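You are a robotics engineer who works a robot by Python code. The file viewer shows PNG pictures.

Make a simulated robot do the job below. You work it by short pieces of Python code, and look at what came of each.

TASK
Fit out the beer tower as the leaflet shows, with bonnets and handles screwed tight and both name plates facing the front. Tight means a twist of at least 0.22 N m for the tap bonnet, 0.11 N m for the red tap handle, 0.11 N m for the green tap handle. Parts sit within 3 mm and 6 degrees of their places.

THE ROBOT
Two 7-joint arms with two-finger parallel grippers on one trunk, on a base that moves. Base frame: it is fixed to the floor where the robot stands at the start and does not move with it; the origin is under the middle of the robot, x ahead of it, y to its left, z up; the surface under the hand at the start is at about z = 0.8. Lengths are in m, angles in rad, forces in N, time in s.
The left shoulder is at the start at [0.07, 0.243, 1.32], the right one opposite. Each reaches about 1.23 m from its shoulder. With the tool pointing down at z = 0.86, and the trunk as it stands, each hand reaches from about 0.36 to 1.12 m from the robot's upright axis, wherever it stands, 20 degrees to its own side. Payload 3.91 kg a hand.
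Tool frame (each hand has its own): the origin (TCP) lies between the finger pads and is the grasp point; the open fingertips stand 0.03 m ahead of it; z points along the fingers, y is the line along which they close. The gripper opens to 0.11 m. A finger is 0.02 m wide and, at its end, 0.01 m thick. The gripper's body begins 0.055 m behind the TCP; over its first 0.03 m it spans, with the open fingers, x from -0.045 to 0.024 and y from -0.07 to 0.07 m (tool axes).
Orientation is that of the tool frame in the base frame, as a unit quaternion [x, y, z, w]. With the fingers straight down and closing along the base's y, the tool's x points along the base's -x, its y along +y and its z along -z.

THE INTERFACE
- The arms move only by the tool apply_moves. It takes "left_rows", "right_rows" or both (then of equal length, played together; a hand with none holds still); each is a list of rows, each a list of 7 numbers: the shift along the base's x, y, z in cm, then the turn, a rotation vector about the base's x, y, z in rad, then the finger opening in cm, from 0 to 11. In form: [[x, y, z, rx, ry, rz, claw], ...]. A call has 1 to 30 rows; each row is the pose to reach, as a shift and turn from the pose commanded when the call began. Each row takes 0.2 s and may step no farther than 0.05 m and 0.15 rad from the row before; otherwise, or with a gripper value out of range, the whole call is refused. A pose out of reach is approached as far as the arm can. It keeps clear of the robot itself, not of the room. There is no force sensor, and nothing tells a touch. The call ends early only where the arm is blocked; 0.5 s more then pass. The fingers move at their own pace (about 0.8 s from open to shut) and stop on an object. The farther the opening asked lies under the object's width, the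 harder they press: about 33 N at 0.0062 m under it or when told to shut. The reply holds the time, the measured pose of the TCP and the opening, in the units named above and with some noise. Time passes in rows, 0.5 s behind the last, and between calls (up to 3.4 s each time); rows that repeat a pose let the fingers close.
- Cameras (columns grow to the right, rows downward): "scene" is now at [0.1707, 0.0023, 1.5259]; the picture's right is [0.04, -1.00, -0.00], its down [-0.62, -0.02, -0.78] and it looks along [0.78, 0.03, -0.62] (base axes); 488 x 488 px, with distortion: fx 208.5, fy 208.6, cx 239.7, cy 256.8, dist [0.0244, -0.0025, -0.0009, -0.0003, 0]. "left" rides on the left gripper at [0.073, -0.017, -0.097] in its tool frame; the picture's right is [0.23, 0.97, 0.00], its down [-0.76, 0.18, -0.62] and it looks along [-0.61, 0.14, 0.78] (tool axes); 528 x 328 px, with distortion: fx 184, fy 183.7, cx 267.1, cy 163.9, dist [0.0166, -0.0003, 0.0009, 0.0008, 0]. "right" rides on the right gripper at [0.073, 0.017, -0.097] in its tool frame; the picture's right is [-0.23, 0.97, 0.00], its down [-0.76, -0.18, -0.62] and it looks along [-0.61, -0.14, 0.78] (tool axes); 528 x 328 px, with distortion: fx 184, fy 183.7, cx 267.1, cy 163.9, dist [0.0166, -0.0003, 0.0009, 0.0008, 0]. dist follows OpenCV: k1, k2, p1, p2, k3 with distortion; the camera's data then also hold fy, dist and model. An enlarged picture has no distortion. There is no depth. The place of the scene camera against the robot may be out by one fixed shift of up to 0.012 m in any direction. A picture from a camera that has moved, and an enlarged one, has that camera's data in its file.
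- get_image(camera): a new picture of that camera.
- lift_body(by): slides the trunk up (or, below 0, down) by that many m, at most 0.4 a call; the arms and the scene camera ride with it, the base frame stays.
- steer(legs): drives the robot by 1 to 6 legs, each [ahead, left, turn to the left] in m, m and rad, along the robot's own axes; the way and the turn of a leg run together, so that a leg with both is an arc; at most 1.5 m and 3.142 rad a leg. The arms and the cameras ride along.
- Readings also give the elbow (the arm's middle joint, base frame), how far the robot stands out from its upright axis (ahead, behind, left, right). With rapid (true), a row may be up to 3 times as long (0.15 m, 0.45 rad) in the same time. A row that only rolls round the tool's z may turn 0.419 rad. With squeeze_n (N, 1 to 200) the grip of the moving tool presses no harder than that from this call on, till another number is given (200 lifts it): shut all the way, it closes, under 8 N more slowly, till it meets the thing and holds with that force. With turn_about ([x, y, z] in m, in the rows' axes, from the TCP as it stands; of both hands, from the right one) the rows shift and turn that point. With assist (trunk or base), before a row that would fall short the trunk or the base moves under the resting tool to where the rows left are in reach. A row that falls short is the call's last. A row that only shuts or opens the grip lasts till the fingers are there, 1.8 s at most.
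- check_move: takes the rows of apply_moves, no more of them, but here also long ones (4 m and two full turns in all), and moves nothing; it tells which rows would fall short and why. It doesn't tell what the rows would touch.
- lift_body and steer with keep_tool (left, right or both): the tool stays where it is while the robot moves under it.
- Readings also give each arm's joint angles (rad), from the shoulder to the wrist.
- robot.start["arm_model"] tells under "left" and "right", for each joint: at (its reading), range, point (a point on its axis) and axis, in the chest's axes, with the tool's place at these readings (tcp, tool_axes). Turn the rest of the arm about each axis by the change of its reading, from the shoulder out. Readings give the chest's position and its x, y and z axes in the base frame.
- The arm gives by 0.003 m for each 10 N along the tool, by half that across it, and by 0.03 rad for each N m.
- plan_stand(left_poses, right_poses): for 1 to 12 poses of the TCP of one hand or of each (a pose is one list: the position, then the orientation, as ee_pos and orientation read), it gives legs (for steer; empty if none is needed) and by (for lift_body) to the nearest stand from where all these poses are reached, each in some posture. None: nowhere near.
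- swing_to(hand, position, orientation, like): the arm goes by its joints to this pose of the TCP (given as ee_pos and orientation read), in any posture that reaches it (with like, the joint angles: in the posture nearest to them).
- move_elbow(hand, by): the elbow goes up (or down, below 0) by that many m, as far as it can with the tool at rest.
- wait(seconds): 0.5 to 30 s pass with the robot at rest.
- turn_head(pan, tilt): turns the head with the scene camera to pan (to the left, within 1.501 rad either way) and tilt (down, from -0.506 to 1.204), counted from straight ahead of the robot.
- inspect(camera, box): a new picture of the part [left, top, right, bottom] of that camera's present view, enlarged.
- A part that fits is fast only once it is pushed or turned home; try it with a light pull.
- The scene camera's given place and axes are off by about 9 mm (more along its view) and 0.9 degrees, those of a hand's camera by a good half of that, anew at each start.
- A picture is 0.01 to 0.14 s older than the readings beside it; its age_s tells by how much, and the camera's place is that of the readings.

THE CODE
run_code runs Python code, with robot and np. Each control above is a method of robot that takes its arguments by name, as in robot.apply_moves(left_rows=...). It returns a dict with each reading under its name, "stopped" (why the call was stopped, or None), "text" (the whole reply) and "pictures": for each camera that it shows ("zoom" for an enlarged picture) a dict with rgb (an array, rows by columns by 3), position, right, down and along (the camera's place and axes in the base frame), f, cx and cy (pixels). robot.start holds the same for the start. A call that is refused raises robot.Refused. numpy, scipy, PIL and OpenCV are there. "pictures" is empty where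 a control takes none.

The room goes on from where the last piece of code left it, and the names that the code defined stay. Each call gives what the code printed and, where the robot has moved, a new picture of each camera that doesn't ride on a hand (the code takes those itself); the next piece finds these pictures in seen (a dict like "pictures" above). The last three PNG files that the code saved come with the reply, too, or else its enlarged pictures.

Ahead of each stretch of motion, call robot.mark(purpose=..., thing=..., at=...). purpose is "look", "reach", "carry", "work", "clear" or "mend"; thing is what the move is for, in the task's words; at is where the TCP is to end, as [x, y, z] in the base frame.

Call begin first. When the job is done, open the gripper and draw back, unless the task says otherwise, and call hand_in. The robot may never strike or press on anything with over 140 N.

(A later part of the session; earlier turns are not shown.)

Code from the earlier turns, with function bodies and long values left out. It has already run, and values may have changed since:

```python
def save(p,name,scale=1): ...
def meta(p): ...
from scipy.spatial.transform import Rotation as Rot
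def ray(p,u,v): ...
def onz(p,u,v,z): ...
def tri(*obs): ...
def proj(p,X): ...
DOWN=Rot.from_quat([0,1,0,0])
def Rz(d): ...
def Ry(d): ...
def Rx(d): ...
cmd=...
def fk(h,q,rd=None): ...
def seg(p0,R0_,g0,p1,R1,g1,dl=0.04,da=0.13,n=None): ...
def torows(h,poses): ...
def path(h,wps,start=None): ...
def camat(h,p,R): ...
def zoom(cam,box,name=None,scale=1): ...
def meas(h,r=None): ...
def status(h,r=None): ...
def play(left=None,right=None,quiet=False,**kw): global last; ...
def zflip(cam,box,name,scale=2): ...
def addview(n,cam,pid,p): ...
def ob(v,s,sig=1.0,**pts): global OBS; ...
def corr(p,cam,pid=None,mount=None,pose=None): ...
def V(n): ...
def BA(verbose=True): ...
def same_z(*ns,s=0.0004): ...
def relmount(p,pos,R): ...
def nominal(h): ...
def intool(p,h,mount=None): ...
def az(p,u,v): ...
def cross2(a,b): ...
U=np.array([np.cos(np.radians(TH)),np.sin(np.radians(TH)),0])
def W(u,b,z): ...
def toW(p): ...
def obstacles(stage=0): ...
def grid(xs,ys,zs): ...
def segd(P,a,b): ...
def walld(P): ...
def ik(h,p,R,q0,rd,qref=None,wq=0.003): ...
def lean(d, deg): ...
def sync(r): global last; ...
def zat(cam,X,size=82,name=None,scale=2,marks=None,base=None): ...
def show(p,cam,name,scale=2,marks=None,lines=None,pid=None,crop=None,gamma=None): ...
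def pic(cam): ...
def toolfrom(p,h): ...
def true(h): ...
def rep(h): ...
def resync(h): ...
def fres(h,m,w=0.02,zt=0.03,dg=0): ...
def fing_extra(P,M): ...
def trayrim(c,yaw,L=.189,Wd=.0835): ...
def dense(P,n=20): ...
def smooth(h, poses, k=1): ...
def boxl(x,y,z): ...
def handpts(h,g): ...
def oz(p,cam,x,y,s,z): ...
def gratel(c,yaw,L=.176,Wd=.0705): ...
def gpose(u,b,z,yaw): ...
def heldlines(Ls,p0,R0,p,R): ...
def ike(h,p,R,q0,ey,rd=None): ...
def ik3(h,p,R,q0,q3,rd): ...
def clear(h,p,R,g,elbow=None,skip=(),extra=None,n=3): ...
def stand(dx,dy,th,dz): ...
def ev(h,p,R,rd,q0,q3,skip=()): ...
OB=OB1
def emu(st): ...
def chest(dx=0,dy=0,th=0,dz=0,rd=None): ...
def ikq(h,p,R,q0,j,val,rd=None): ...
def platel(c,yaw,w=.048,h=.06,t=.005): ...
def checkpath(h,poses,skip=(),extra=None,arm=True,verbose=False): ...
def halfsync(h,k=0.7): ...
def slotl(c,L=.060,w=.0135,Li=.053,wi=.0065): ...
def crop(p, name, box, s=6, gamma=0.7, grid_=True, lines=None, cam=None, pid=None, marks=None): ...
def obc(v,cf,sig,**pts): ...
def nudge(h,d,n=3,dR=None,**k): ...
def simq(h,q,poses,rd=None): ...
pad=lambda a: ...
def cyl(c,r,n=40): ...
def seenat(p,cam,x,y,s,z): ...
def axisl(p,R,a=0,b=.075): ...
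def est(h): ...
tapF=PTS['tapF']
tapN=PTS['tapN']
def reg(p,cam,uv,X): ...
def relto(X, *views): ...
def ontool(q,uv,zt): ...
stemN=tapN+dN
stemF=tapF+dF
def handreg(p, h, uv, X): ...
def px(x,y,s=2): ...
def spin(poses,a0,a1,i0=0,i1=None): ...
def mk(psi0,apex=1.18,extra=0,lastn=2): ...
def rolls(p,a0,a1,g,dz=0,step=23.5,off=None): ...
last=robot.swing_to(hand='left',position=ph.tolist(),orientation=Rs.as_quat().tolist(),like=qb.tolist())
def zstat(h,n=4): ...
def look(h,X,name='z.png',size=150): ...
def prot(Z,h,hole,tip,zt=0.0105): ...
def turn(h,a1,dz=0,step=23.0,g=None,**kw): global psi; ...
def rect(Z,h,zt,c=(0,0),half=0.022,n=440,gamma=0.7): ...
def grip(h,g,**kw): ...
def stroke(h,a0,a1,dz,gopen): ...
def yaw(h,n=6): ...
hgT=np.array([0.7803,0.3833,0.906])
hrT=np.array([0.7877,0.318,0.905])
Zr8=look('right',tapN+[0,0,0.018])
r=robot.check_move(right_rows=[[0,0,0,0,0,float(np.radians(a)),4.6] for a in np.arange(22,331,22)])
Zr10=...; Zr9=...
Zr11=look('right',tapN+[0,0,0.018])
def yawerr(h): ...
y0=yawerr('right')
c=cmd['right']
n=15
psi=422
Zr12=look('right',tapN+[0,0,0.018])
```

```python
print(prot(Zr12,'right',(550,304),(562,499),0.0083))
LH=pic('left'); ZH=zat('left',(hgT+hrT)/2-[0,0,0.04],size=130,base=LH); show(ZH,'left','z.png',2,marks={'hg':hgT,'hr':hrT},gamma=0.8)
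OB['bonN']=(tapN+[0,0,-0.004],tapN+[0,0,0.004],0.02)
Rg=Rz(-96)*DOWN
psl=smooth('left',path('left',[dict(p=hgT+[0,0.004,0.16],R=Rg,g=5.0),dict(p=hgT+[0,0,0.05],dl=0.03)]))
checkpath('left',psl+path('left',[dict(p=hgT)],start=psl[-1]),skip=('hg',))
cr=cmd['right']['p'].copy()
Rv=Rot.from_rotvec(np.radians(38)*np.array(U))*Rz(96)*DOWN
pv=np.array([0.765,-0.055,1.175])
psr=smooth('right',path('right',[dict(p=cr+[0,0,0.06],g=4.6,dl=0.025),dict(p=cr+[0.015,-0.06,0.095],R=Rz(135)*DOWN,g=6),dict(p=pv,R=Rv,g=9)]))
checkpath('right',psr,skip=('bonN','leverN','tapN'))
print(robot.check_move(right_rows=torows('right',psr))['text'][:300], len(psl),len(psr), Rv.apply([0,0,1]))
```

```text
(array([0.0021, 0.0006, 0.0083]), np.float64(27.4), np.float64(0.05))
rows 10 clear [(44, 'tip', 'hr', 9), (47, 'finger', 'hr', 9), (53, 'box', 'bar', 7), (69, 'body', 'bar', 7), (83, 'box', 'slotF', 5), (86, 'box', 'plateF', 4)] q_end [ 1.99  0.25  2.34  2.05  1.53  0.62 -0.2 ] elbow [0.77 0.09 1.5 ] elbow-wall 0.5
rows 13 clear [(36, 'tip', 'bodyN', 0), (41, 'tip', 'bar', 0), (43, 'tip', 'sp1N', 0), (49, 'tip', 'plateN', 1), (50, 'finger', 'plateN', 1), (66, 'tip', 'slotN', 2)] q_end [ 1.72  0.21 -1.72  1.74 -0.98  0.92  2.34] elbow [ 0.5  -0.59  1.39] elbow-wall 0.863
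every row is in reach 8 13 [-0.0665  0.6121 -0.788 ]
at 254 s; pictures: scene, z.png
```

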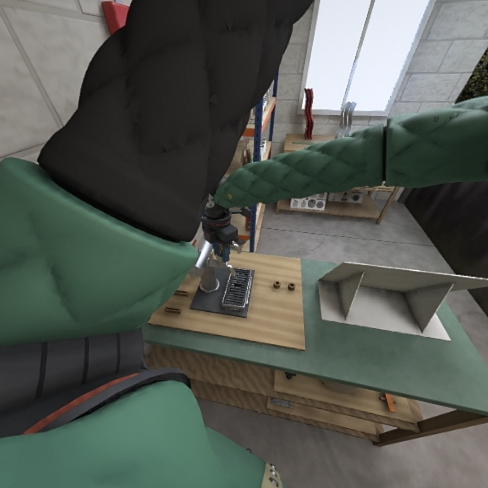

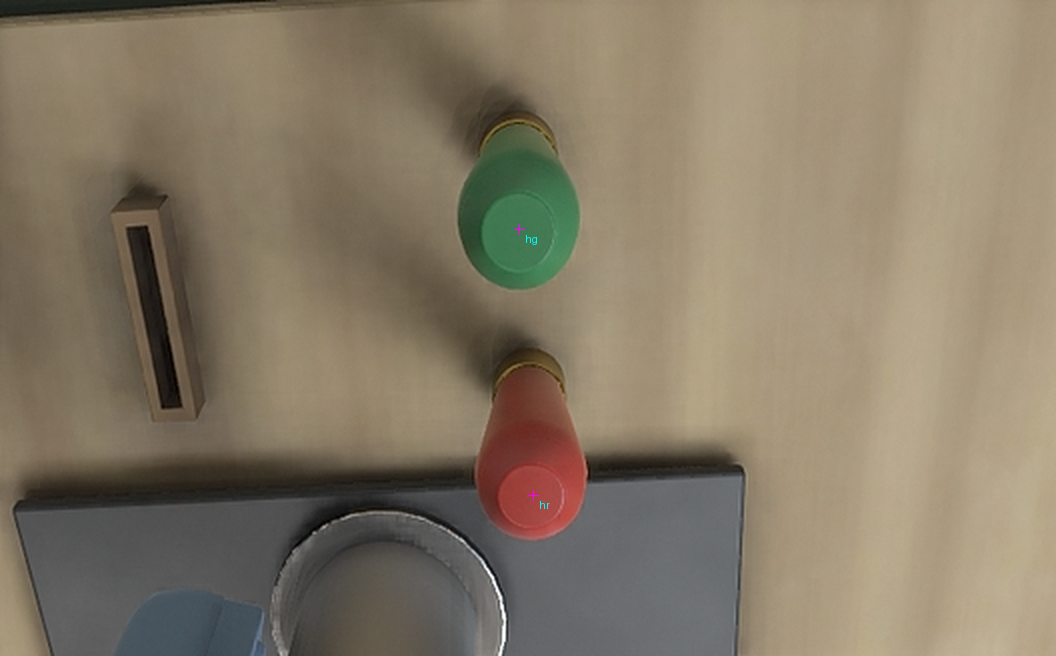

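```python
robot.mark(purpose='clear',thing='tap bonnet',at=pv.tolist())
grip('right',4.6); print('yaw after release (torque units)',(yawerr('right')-y0)/0.03)
cl=cmd['left']; psl=[(cl['p'].copy(),cl['R'],cl['g'])]*(len(psr)-len(psl))+psl
robot.mark(purpose='reach',thing='green tap handle',at=hgT.tolist())
play(left=psl,right=psr)
L1=pic('left'); Z1=zat('left',hgT-[0,0,0.03],size=150,base=L1); show(Z1,'left','z.png',2,marks={'hg':hgT,'hr':hrT},gamma=0.8)
R1=pic('right'); show(R1,'right','r.png',2,marks={'F':stemF,'N':stemN})
Zr=zat('right',(stemF+stemN)/2,size=110,base=R1); show(Zr,'right','z2.png',2,marks={'F':stemF,'N':stemN},gamma=0.8)
print(est('left')[0],toolfrom(Z1,'left')[0])
```

```text
t=255.3 right p=[0.6977 0.1555 1.0767] err_mm=[ 0.5819 -1.8754 -1.7185] rerr_deg=[ 0.16 -0.28 -0.27] gap=0.0461 q=[1.871, -0.353, -1.871, 1.592, -1.29, 1.169, 1.965] stopped=None
yaw after release (torque units) -0.11555690928159089
t=259.1 left p=[0.7818 0.3816 0.9542] err_mm=[ 1.5 -1.7 -1.8] rerr_deg=[ 0.09  0.08 -0.  ] gap=0.0507 q=[2.059, 0.218, 2.279, 2.079, 1.449, 0.656, -0.147] stopped=None
t=259.1 right p=[ 0.7663 -0.058   1.1743] err_mm=[ 1.3 -3.  -0.7] rerr_deg=[-0.15  0.01  0.01] gap=0.0902 q=[1.724, 0.206, -1.723, 1.733, -0.984, 0.915, 2.339] stopped=None
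[0.7813 0.3816 0.9534] [0.7809 0.3816 0.9535]
at 259 s; pictures: scene, z.png, r.png, z2.png
```

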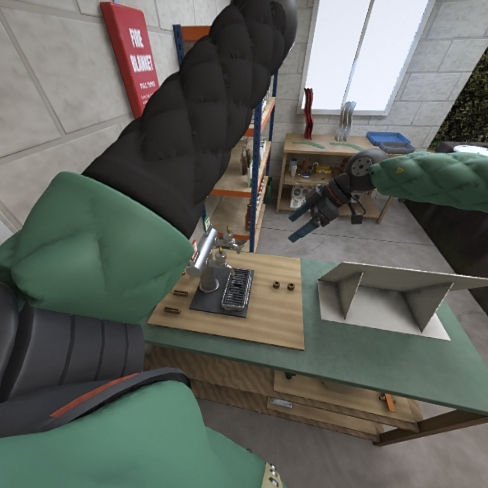

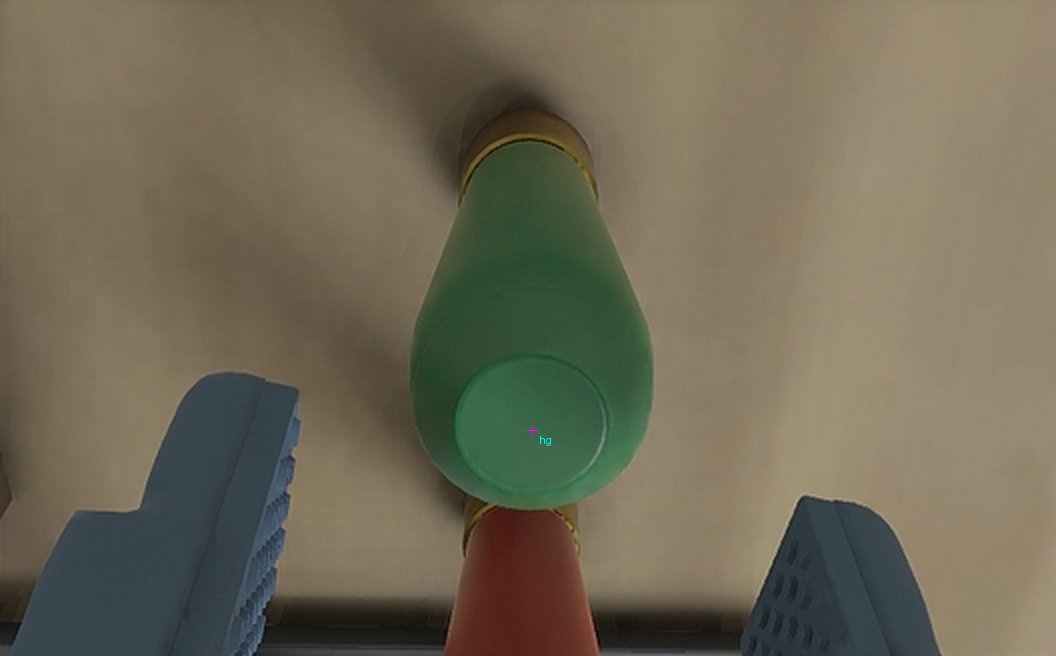

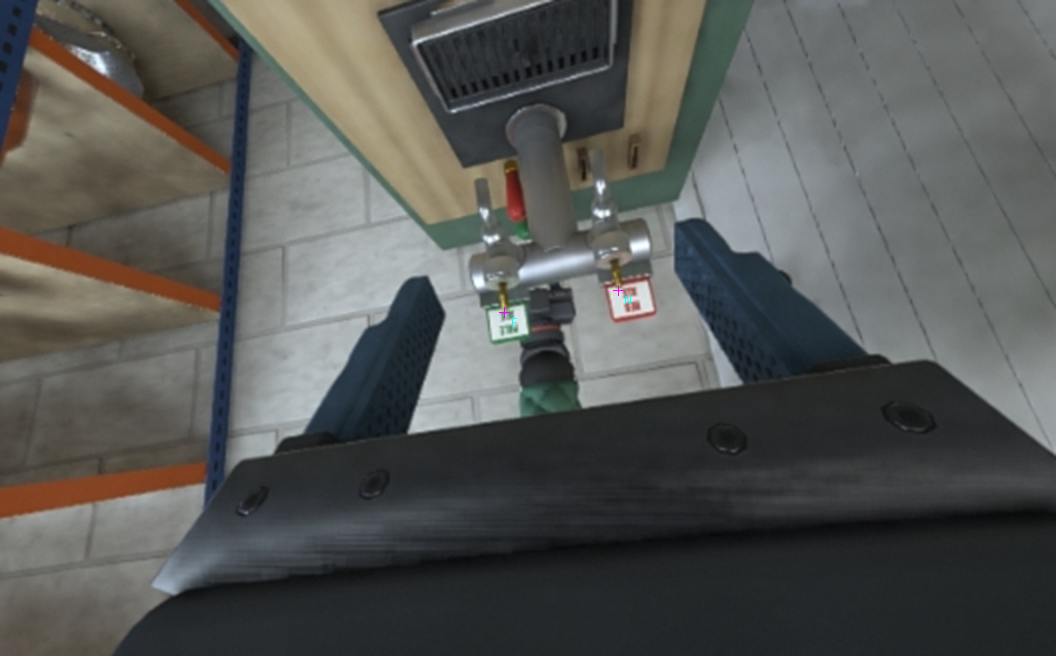

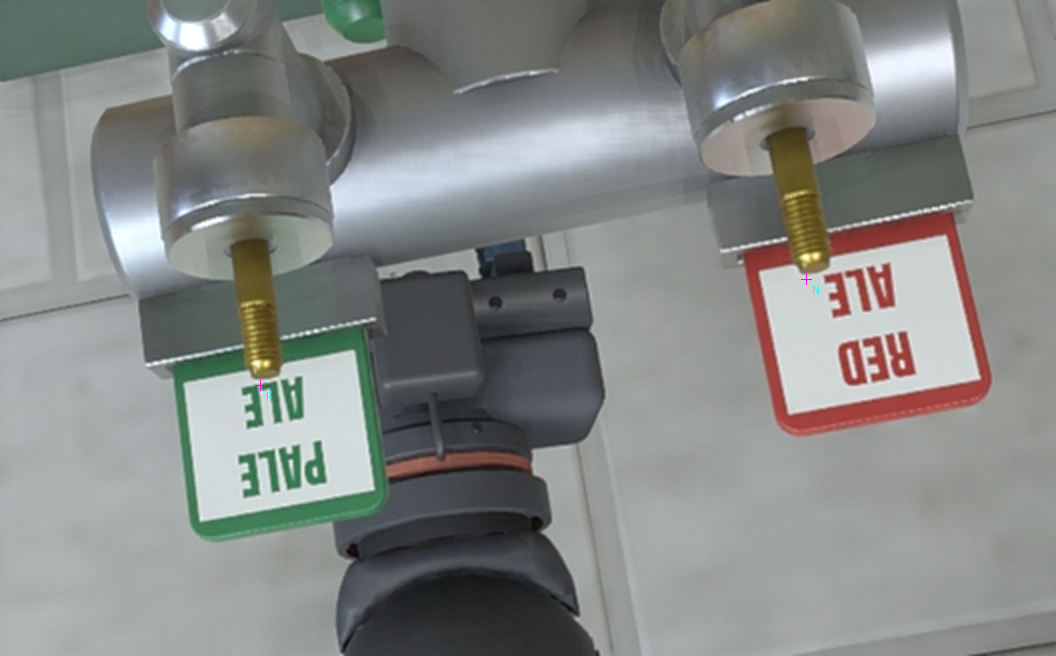

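```python
T,res=tri((corr(ZH,'left'),*px(518,231)),(corr(Z1,'left'),*px(532,426))); print(T,res)
q=corr(Z1,'left')
def ring(q,axisxy,near,left,right):
    # height of a ring from its near edge and its width
    best=None
    for z in np.arange(0.81,0.915,0.0005):
        l=onz(q,*px(*left),z); r=onz(q,*px(*right),z); rad=np.linalg.norm(l-r)/2
        n=onz(q,*px(*near),z); e=abs(np.linalg.norm(n[:2]-axisxy)-rad)
        if best is None or e<best[0]: best=(round(e,4),round(z,4),round(rad,4))
    return best
for zt in (0.902,0.904,0.906,0.908):
    Tt=onz(q,*px(532,426),zt)
    print(zt,Tt.round(4),'top r',np.linalg.norm(onz(q,*px(456,426),zt)-Tt).round(4),'foot',ring(q,Tt[:2],(527,109),(463,175),(594,175)),'ferrule top',ring(q,Tt[:2],(528,133),(460,195),(598,195)),'bulge',ring(q,Tt[:2],(530,259),(411,375),(654,375)),ring(q,Tt[:2],(530,286),(413,392),(653,392)))
```

```text
[0.7802 0.3823 0.9029] [0.0002, 0.0002]
0.902 [0.7805 0.3818 0.902 ] top r 0.0091 foot (np.float64(0.001), np.float64(0.81), np.float64(0.0114)) ferrule top (np.float64(0.0), np.float64(0.821), np.float64(0.0115)) bulge (np.float64(0.0001), np.float64(0.889), np.float64(0.0154)) (np.float64(0.0), np.float64(0.896), np.float64(0.0147))
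0.904 [0.7803 0.3828 0.904 ] top r 0.0089 foot (np.float64(0.0), np.float64(0.81), np.float64(0.0114)) ferrule top (np.float64(0.0001), np.float64(0.824), np.float64(0.0114)) bulge (np.float64(0.0001), np.float64(0.8915), np.float64(0.0152)) (np.float64(0.0), np.float64(0.898), np.float64(0.0145))
0.906 [0.7802 0.3838 0.906 ] top r 0.0088 foot (np.float64(0.0001), np.float64(0.8135), np.float64(0.0112)) ferrule top (np.float64(0.0001), np.float64(0.8275), np.float64(0.0112)) bulge (np.float64(0.0), np.float64(0.8935), np.float64(0.015)) (np.float64(0.0), np.float64(0.9), np.float64(0.0143))
0.908 [0.78   0.3848 0.908 ] top r 0.0087 foot (np.float64(0.0), np.float64(0.8165), np.float64(0.0111)) ferrule top (np.float64(0.0), np.float64(0.8305), np.float64(0.011)) bulge (np.float64(0.0001), np.float64(0.8955), np.float64(0.0148)) (np.float64(0.0001), np.float64(0.902), np.float64(0.0141))
at 259 s; pictures: none, as the robot has not moved
```

```python
X=onz(q,*px(532,426),0.905); pt,Rt=toolfrom(Z1,'left'); pe,_=est('left')
d=X-pt; d[2]=0.893-pe[2]; print(d)
cl=cmd['left']['p'].copy()
ps=path('left',[dict(p=cl+d*[1,1,0.45],n=2),dict(p=cl+d,g=4.2,n=3)])
checkpath('left',ps,skip=('hg',))
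robot.mark(purpose='reach',thing='green tap handle',at=(cl+d).tolist())
play(left=ps)
L2=pic('left'); Z2=zat('left',X-[0,0,0.035],size=220,base=L2); show(Z2,'left','z.png',2,marks={'hg':X},lines=[cyl(X,0.0088),cyl(X-[0,0,0.0925],0.0112)],gamma=0.8)
print(est('left')[0],toolfrom(Z2,'left')[0])
```

```text
[-0.0006  0.0018 -0.0604]
rows 5 clear [(45, 'finger', 'hr', 4), (45, 'tip', 'hr', 2), (54, 'box', 'bar', 0), (55, 'forearm', 'plateF', 4)] q_end [ 1.99  0.27  2.35  2.04  1.54  0.61 -0.22] elbow [0.77 0.1  1.49] elbow-wall 0.492
t=260.6 left p=[0.7796 0.3848 0.8948] err_mm=[-0.0726 -0.2577 -0.7596] rerr_deg=[ 0.08 -0.09 -0.  ] gap=0.0414 q=[1.988, 0.283, 2.36, 2.033, 1.55, 0.6, -0.227] stopped=None
[0.78   0.384  0.8941] [0.7804 0.3833 0.8943]
at 261 s; pictures: scene, z.png
```

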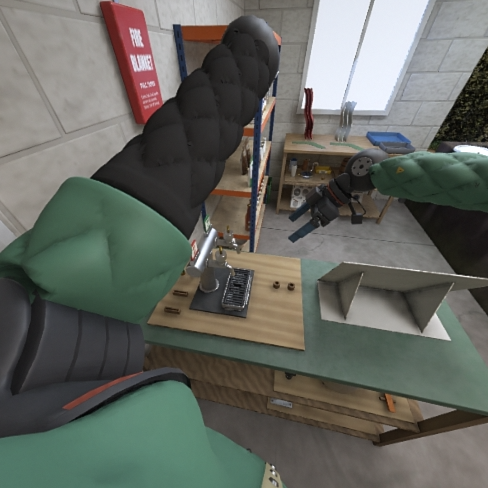

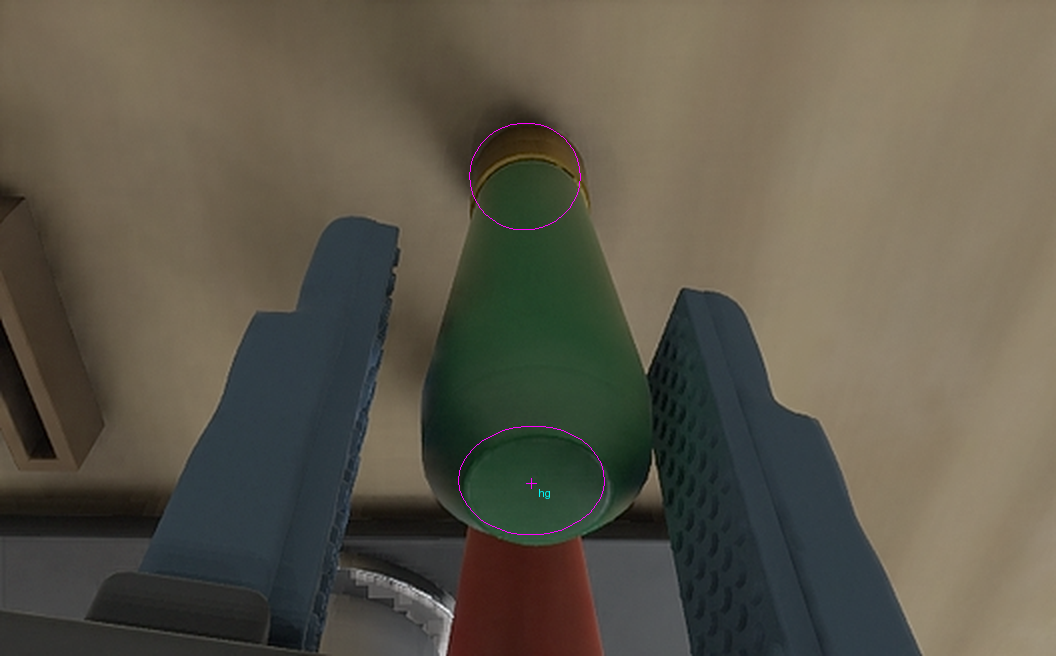

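```python
def hpose(Z,h,top,foot,L=0.0925,rf=0.0112,ztop=None):
    # top: centre of top flat; foot: near edge of the ferrule's bottom rim
    qt=intool(Z,h); cam=qt['position']
    T=ontool(qt,px(*top),ztop); F=ontool(qt,px(*foot),ztop+L)
    o=(cam-F)*[1,1,0]; o/=np.linalg.norm(o); F=F-rf*o
    print('top',T.round(4),'foot',F.round(4),'tilt deg',np.degrees((F-T)[:2]/L).round(2)); return T,F
hpose(Z2,'left',(537,490),(530,124),ztop=0.8941-0.9055)
grip('left',0)
L3=pic('left'); Z3=zat('left',X-[0,0,0.035],size=220,base=L3); show(Z3,'left','z.png',2,marks={'hg':X},lines=[cyl(X,0.0088),cyl(X-[0,0,0.0925],0.0112)],gamma=0.8)
print(est('left')[0],toolfrom(Z3,'left')[0])
```

```text
top [-0.0003  0.0006 -0.0114] foot [0.0004 0.001  0.0811] tilt deg [0.44 0.3 ]
t=261.3 left p=[0.7809 0.3842 0.8964] err_mm=[ 1.2274 -0.8577  0.8404] rerr_deg=[ 0.09  0.08 -0.  ] gap=0.0298 q=[1.984, 0.281, 2.36, 2.03, 1.539, 0.604, -0.215] stopped=None
[0.7809 0.3838 0.8955] [0.7808 0.3835 0.8953]
at 261 s; pictures: scene, z.png
```

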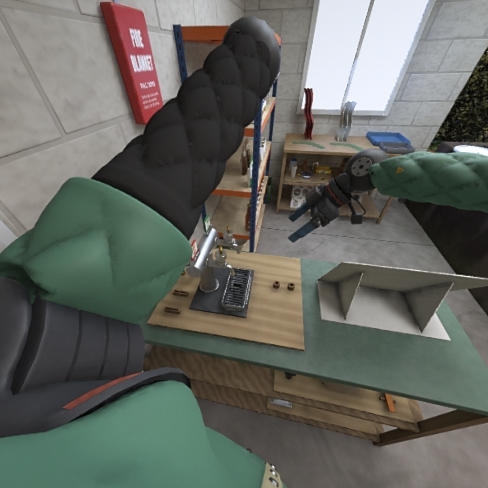

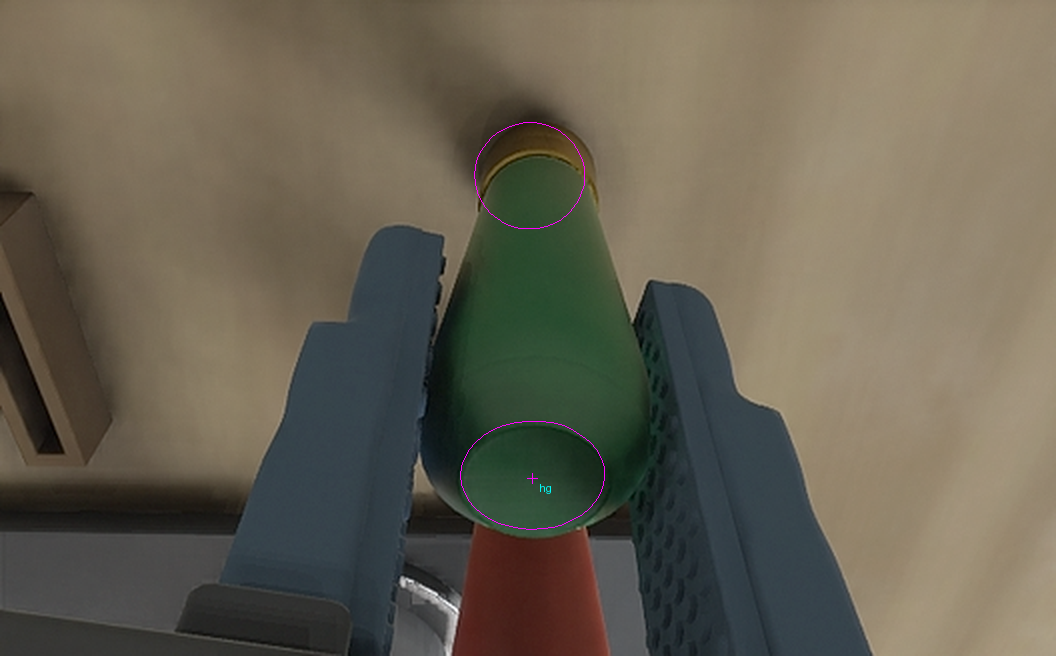

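```python
Th,Fh=hpose(Z3,'left',(535,480),(536,122),ztop=0.8955-0.9055)
held=[(np.array([Fh+[0,0,-0.011*k] for k in range(1,7)]),0.0115,'held')]
cl=cmd['left']['p'].copy(); Rg=cmd['left']['R']
hov=stemF+[0,0,0.012]-Rg.apply(Fh); print(hov)
ps=smooth('left',path('left',[dict(p=cl+[0,0.002,0.035],dl=0.02),dict(p=(0.785,0.385,1.08),dl=0.04),dict(p=(0.79,0.355,1.205),dl=0.04),dict(p=(0.80,0.27,1.232),dl=0.035),dict(p=(0.806,0.19,1.225),dl=0.03),dict(p=hov,dl=0.014)]))
checkpath('left',ps,skip=('hg','leverF'),extra=held)
print(robot.check_move(left_rows=torows('left',ps))['text'][:300])
r=robot.check_move(left_rows=torows('left',ps+[(hov-[0,0,0.025],Rg,0)])); print(r['text'][:200])
```

```text
top [-0.0002 -0.0003 -0.01  ] foot [0.0003 0.0014 0.0825] tilt deg [0.31 1.03]
[0.806  0.1686 1.1901]
rows 19 clear [(29, 'held', 'bonF', 18), (39, 'held', 'plateF', 13), (45, 'held', 'hr', 0), (46, 'held', 'tapF', 18), (46, 'tip', 'hr', 0), (52, 'finger', 'hr', 0)] q_end [ 2.29 -0.38  2.17  2.19  1.11  1.    0.45] elbow [ 0.55 -0.18  1.64] elbow-wall 0.496
every row is in reach
every row is in reach
at 261 s; pictures: scene
```

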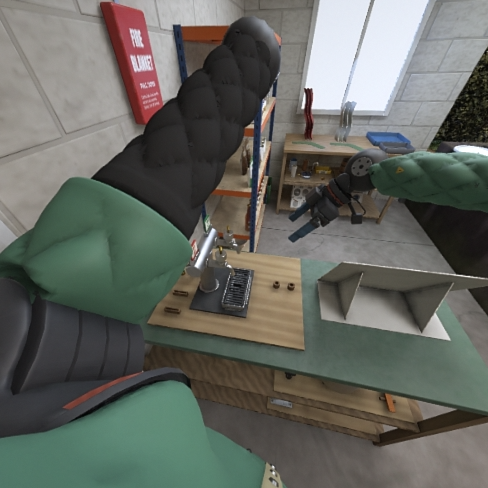

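```python
robot.mark(purpose='carry',thing='green tap handle',at=(hov-[0,0,0.022]).tolist())
play(left=ps); psi=-96
def views(stem,tag=''):
    L=pic('left'); ZL=zat('left',stem+[0,0,0.0],size=90,base=L); show(ZL,'left','z.png',2,marks={'s':stem},gamma=0.8)
    R_=pic('right'); ZR=zat('right',stem+[0,0,0.0],size=60,base=R_); show(ZR,'right','z2.png',2,gamma=0.8)
    pe,Re=est('left'); print('est',pe.round(4),'reading',np.round(last['left_ee_pos'],4),'cmd',cmd['left']['p'].round(4),'dz mm',round((pe[2]-cmd['left']['p'][2])*1000,1))
    return L,ZL,ZR
L4,ZL4,ZR4=views(stemF); show(L4,'left','l.png',2)
```

```text
t=266.4 left p=[0.8054 0.1685 1.1902] err_mm=[-0.6179 -0.1345  0.1113] rerr_deg=[ 0.09  0.08 -0.  ] gap=0.0298 q=[2.45, -0.246, 2.342, 2.187, 0.951, 0.813, 0.569] stopped=None
est [0.8057 0.1676 1.189 ] reading [0.8054 0.1685 1.1902] cmd [0.806  0.1686 1.1901] dz mm -1.1
at 266 s; pictures: scene, z.png, z2.png, l.png
```

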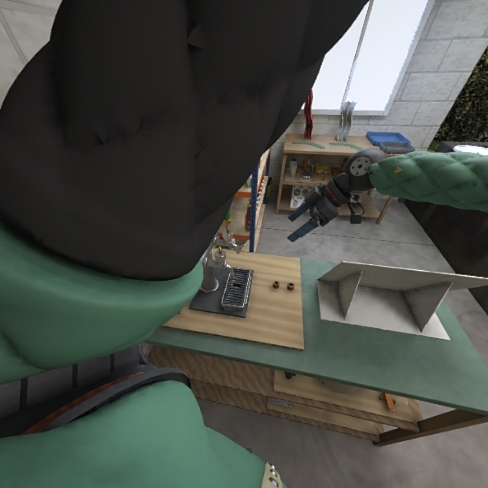

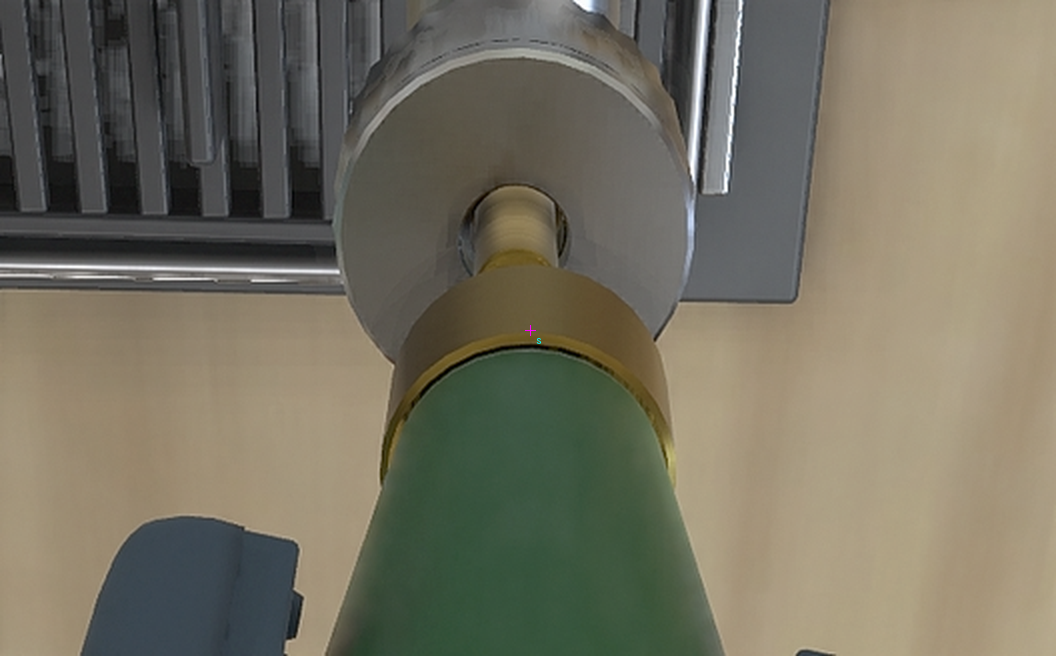

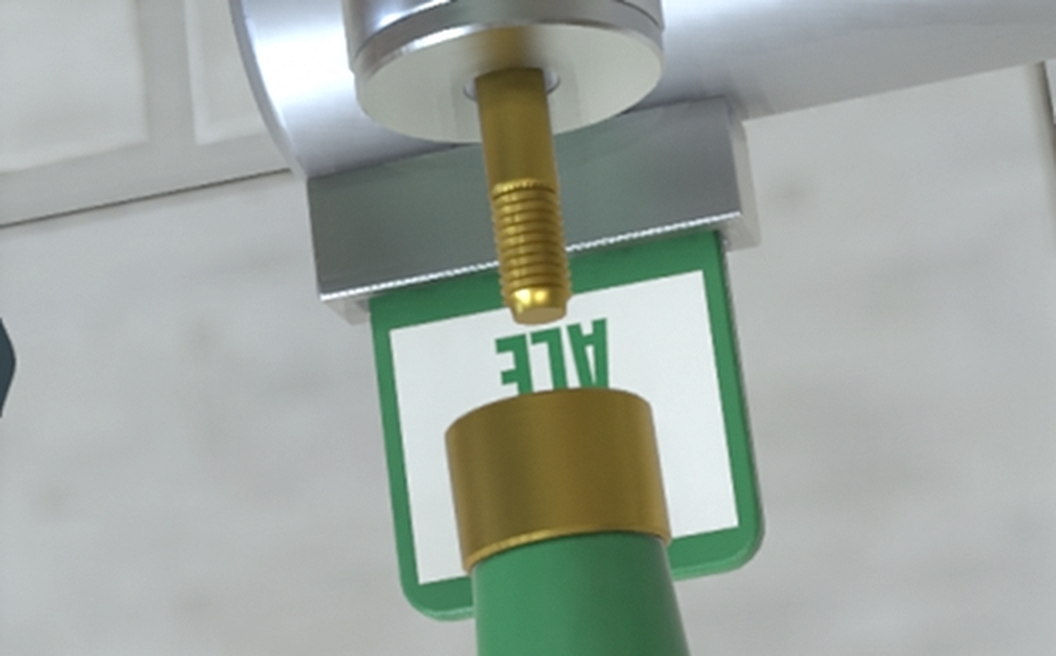

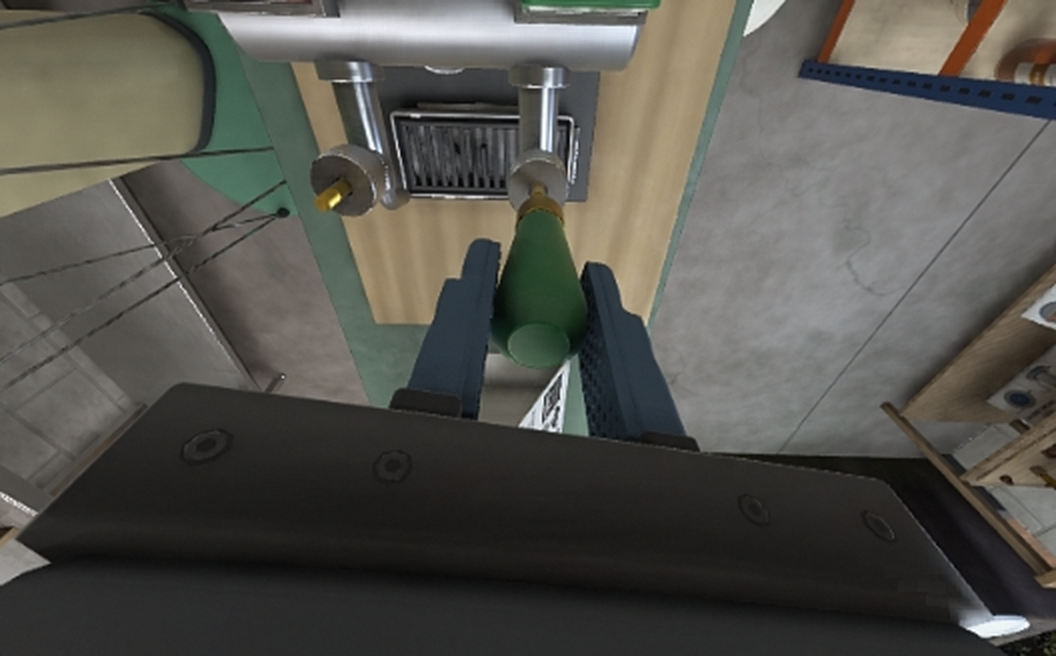

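```python
S4=zat('scene',stemF+[0,0,0.003],size=40); show(S4,'scene','s.png',2,gamma=0.8)
qt=intool(ZL4,'left'); F=ontool(qt,px(530,264),0.0825); o=(qt['position']-F)*[1,1,0]; o/=np.linalg.norm(o); F=F-0.0112*o; print('foot in tool',F)
bonTop=tapF+[0,0,0.0134]
pt,Rt,q=handreg(ZL4,'left',px(515,235),bonTop); print('foot - tap axis',((pt+Rt.apply(F)-stemF)*1000).round(2))
```

```text
foot in tool [0.0005 0.0021 0.0825]
foot - tap axis [ 1.48 -0.45 10.92]
at 266 s; pictures: s.png
```

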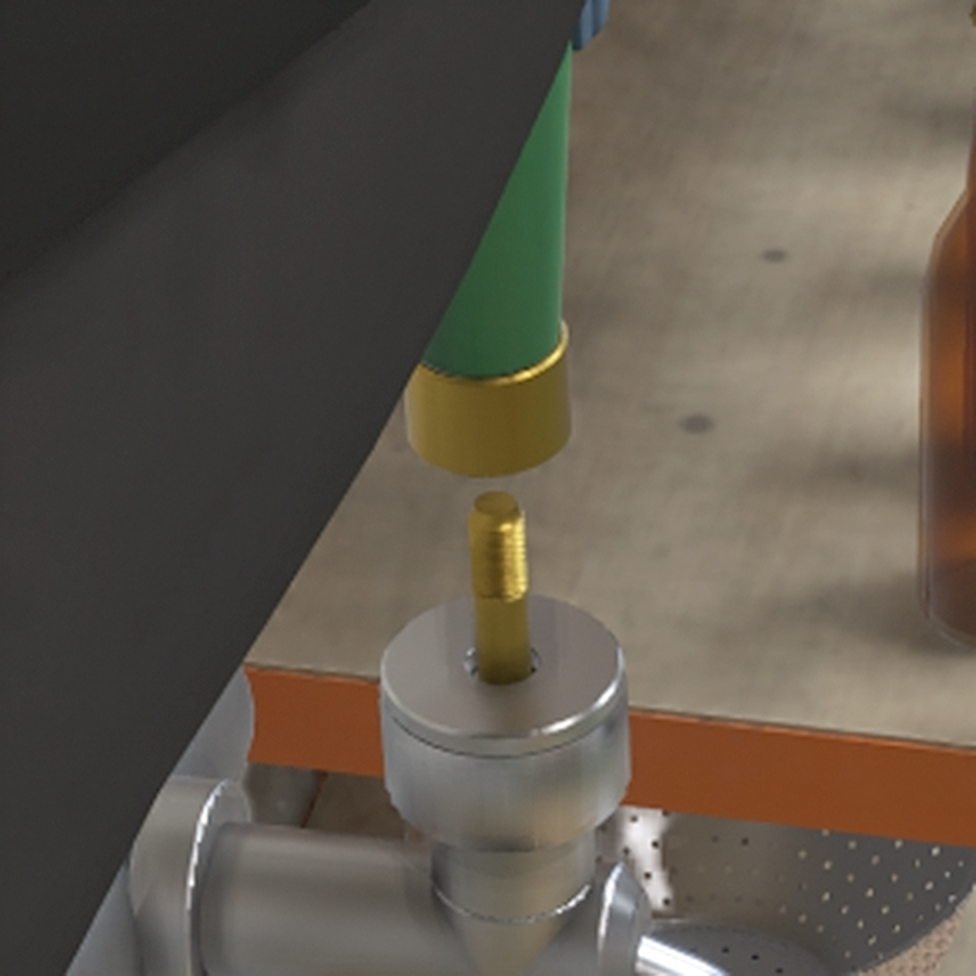

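```python
e=relto(stemF,(S4,'scene',px(496,504),px(490,430)),(ZR4,'right',px(541,314),px(548.5,419.5)))
d=-e+[0,0,0.0015]; d[0]=-(e[0]+0.00148)/2; print(d)
nudge('left',d,n=3)
L5,ZL5,ZR5=views(stemF)
S5=zat('scene',stemF+[0,0,0.0],size=40); show(S5,'scene','s.png',2,gamma=0.8)
```

```text
held-target mm [ 0.68  0.51 11.94] ub [ 0.73  0.43 11.94] [0.0001, 0.0001]
[-0.0011 -0.0005 -0.0104]
t=267.4 left p=[0.8054 0.1677 1.1798] err_mm=[ 0.4628 -0.426   0.1474] rerr_deg=[ 0.09  0.08 -0.  ] gap=0.0298 q=[2.438, -0.239, 2.353, 2.19, 0.967, 0.798, 0.56] stopped=None
est [0.806  0.1677 1.1793] reading [0.8054 0.1677 1.1798] cmd [0.8049 0.1681 1.1797] dz mm -0.4
at 267 s; pictures: scene, z.png, z2.png, s.png
```

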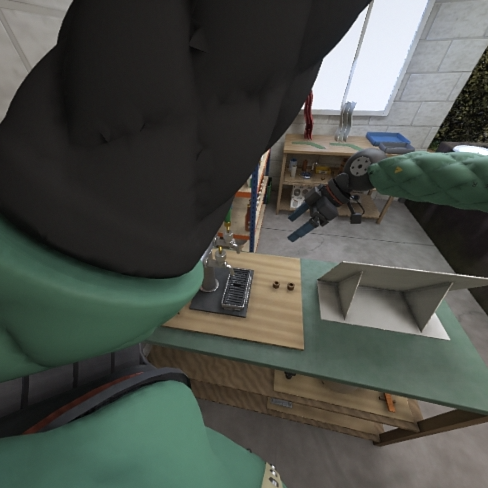

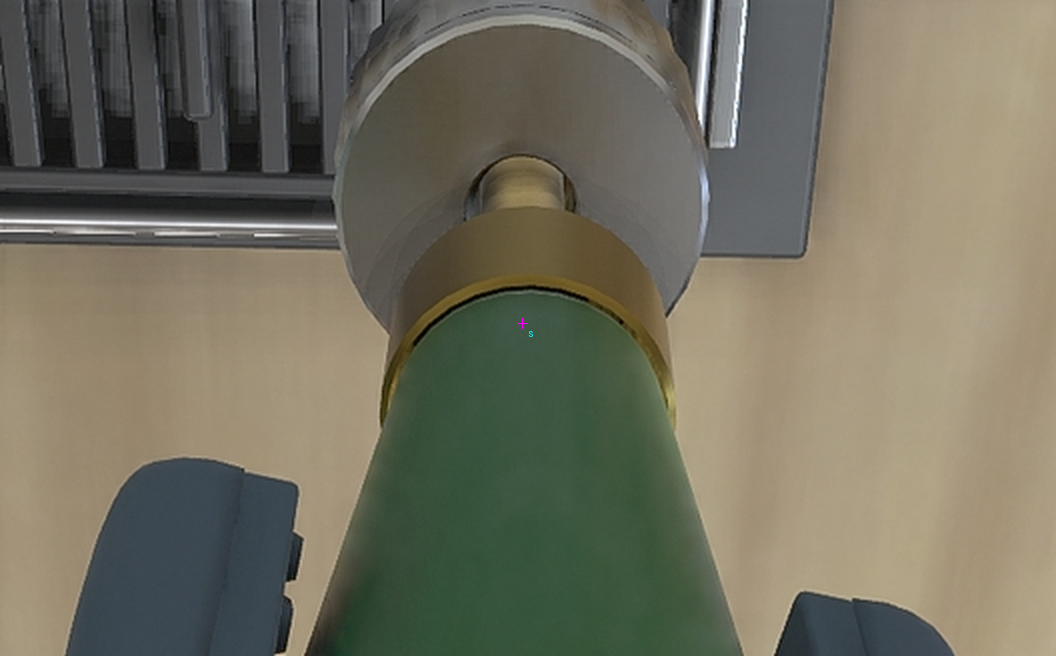

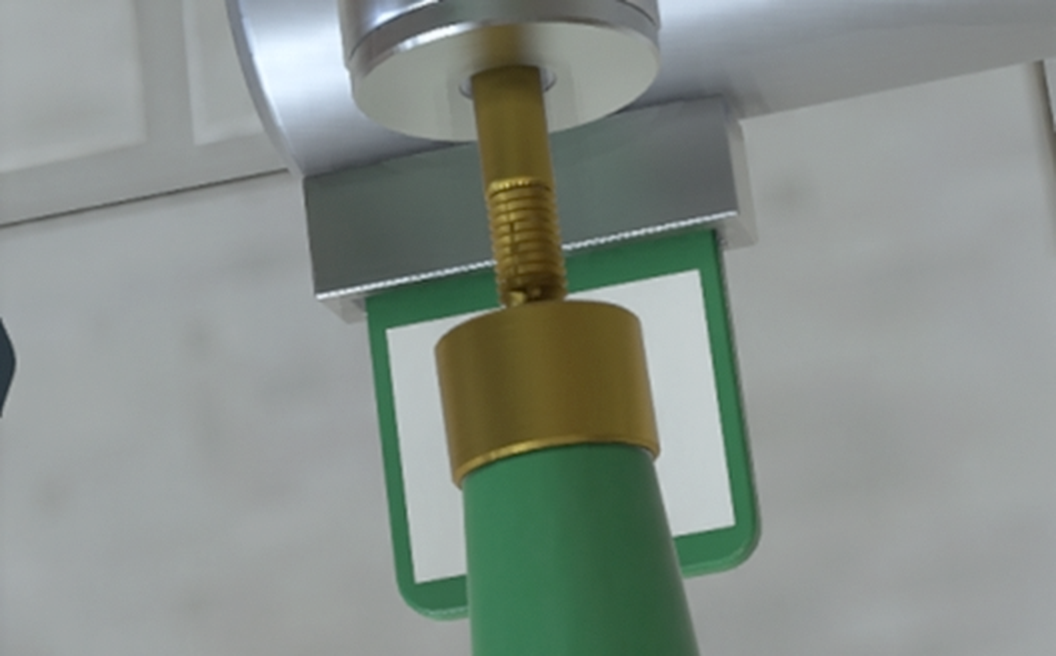

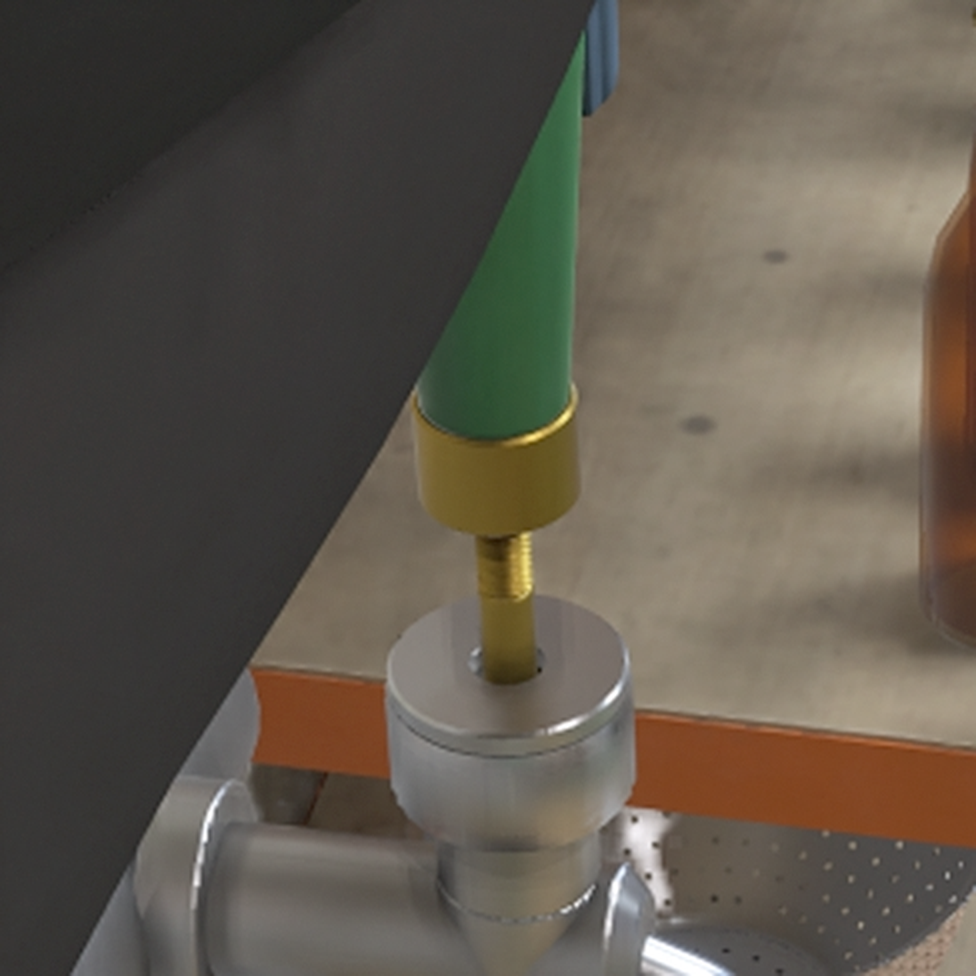

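```python
nudge('left',(-0.0001,-0.0002,-0.008),n=4)
pe,_=est('left'); dz=(pe[2]-cmd['left']['p'][2])*1000; print(dz)
for k in range(3):
    if dz>1.3: break
    nudge('left',(0,0,-0.0035),n=2); pe,_=est('left'); dz=(pe[2]-cmd['left']['p'][2])*1000; print(dz)
L6,ZL6,ZR6=views(stemF)
S6=zat('scene',stemF+[0,0,0.0],size=40); show(S6,'scene','s.png',2,gamma=0.8)
```

```text
t=268.5 left p=[0.8059 0.1686 1.1702] err_mm=[ 1.0628  0.674  -1.4526] rerr_deg=[ 0.09  0.08 -0.  ] gap=0.0298 q=[2.436, -0.223, 2.367, 2.194, 0.972, 0.773, 0.555] stopped=None
-1.7106662296169084
t=269.1 left p=[0.8054 0.1679 1.1707] err_mm=[ 0.5628 -0.026   2.5474] rerr_deg=[ 0.16 -0.01 -0.  ] gap=0.0298 q=[2.436, -0.225, 2.368, 2.196, 0.976, 0.771, 0.555] stopped=None
2.0436277014368454
est [0.8055 0.1668 1.1702] reading [0.8054 0.1679 1.1707] cmd [0.8048 0.1679 1.1682] dz mm 2.0
at 269 s; pictures: scene, z.png, z2.png, s.png
```

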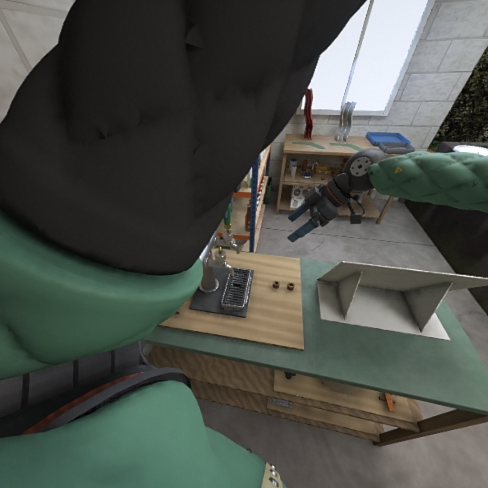

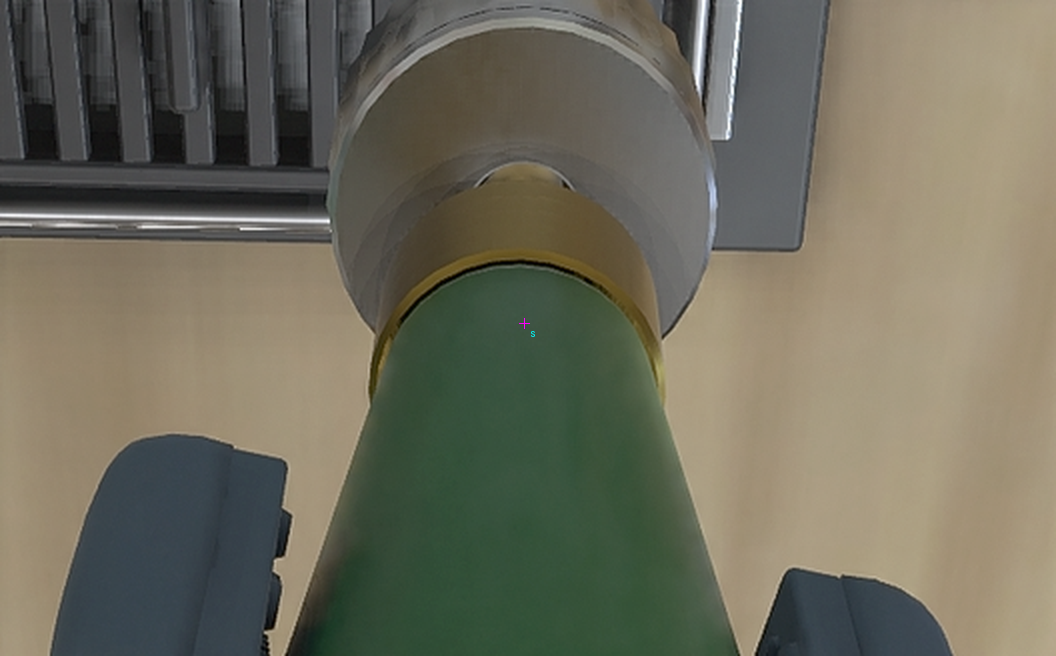

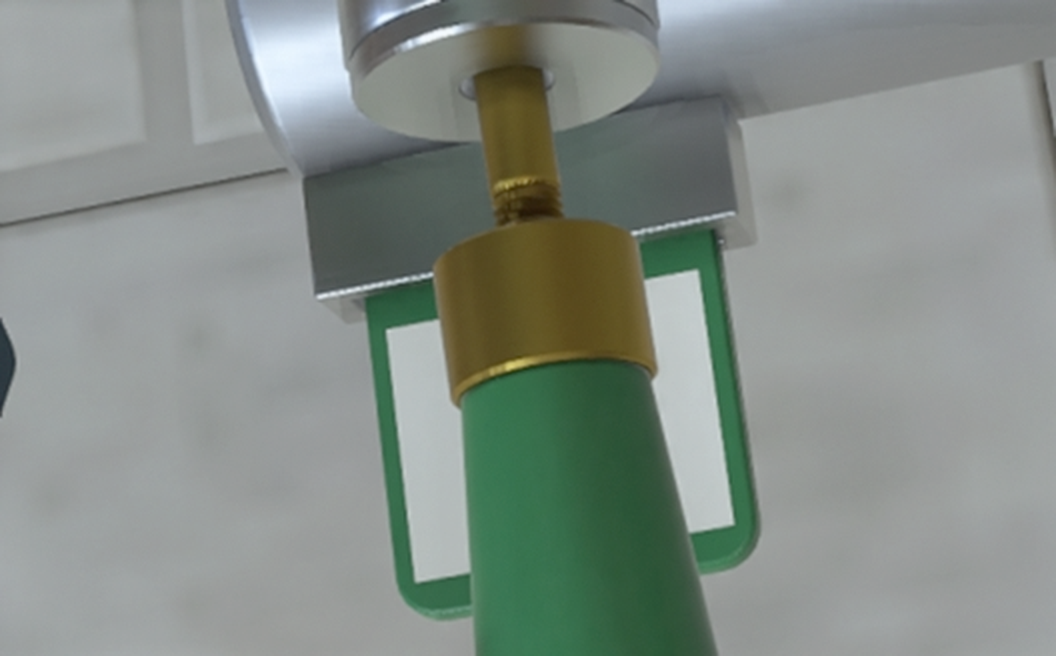

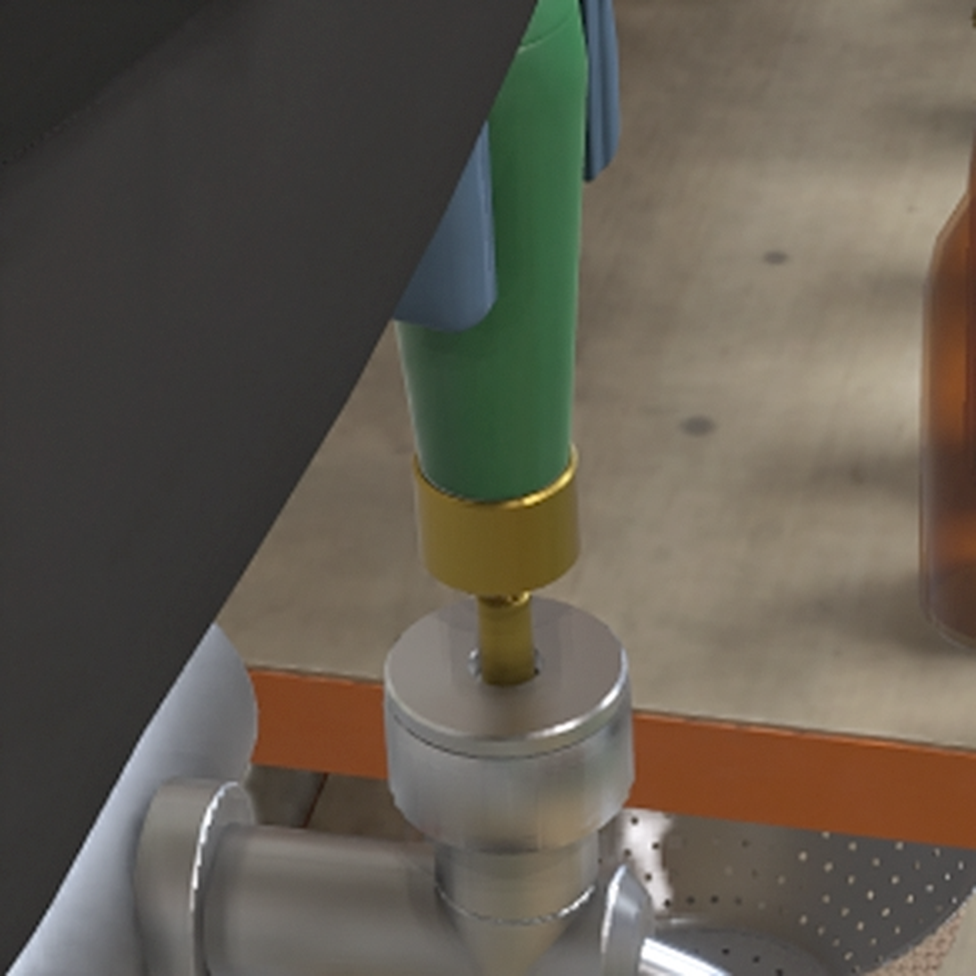

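```python
def turn(h,a1,dz=0,step=23.0,g=None,dxy=(0,0),nxy=2,**kw):
    global psi
    c=cmd[h]; n=int(np.ceil(abs(a1-psi)/step))
    ps=[(c['p']+np.r_[np.array(dxy)*min(1,(i+1)/nxy),dz*(i+1)/n],Rz((a1-psi)*(i+1)/n)*c['R'],c['g'] if g is None else g) for i in range(n)]
    r=play(**{h:ps},**kw); psi=a1
    return r
robot.mark(purpose='work',thing='green tap handle',at=[float(tapF[0]),float(tapF[1]),1.166])
turn('left',-282,dxy=(0.0016,0.0005),squeeze_n=18)
L7,ZL7,ZR7=views(stemF)
S7=zat('scene',stemF+[0,0,0.03],size=70); show(S7,'scene','s.png',2,gamma=0.8)
print(last["left joints allow a turn about the tool's z of"])
```

```text
t=271.5 left p=[0.8068 0.1685 1.1685] err_mm=[0.3628 0.074  0.3474] rerr_deg=[ 0.04 -0.41 -0.02] gap=0.0301 q=[2.611, -0.003, 2.559, 2.192, 0.572, 0.553, -2.347] stopped=None
est [0.807  0.1679 1.169 ] reading [0.8068 0.1685 1.1685] cmd [0.8064 0.1684 1.1682] dz mm 0.9
[0.524, -1.745]
at 271 s; pictures: scene, z.png, z2.png, s.png
```

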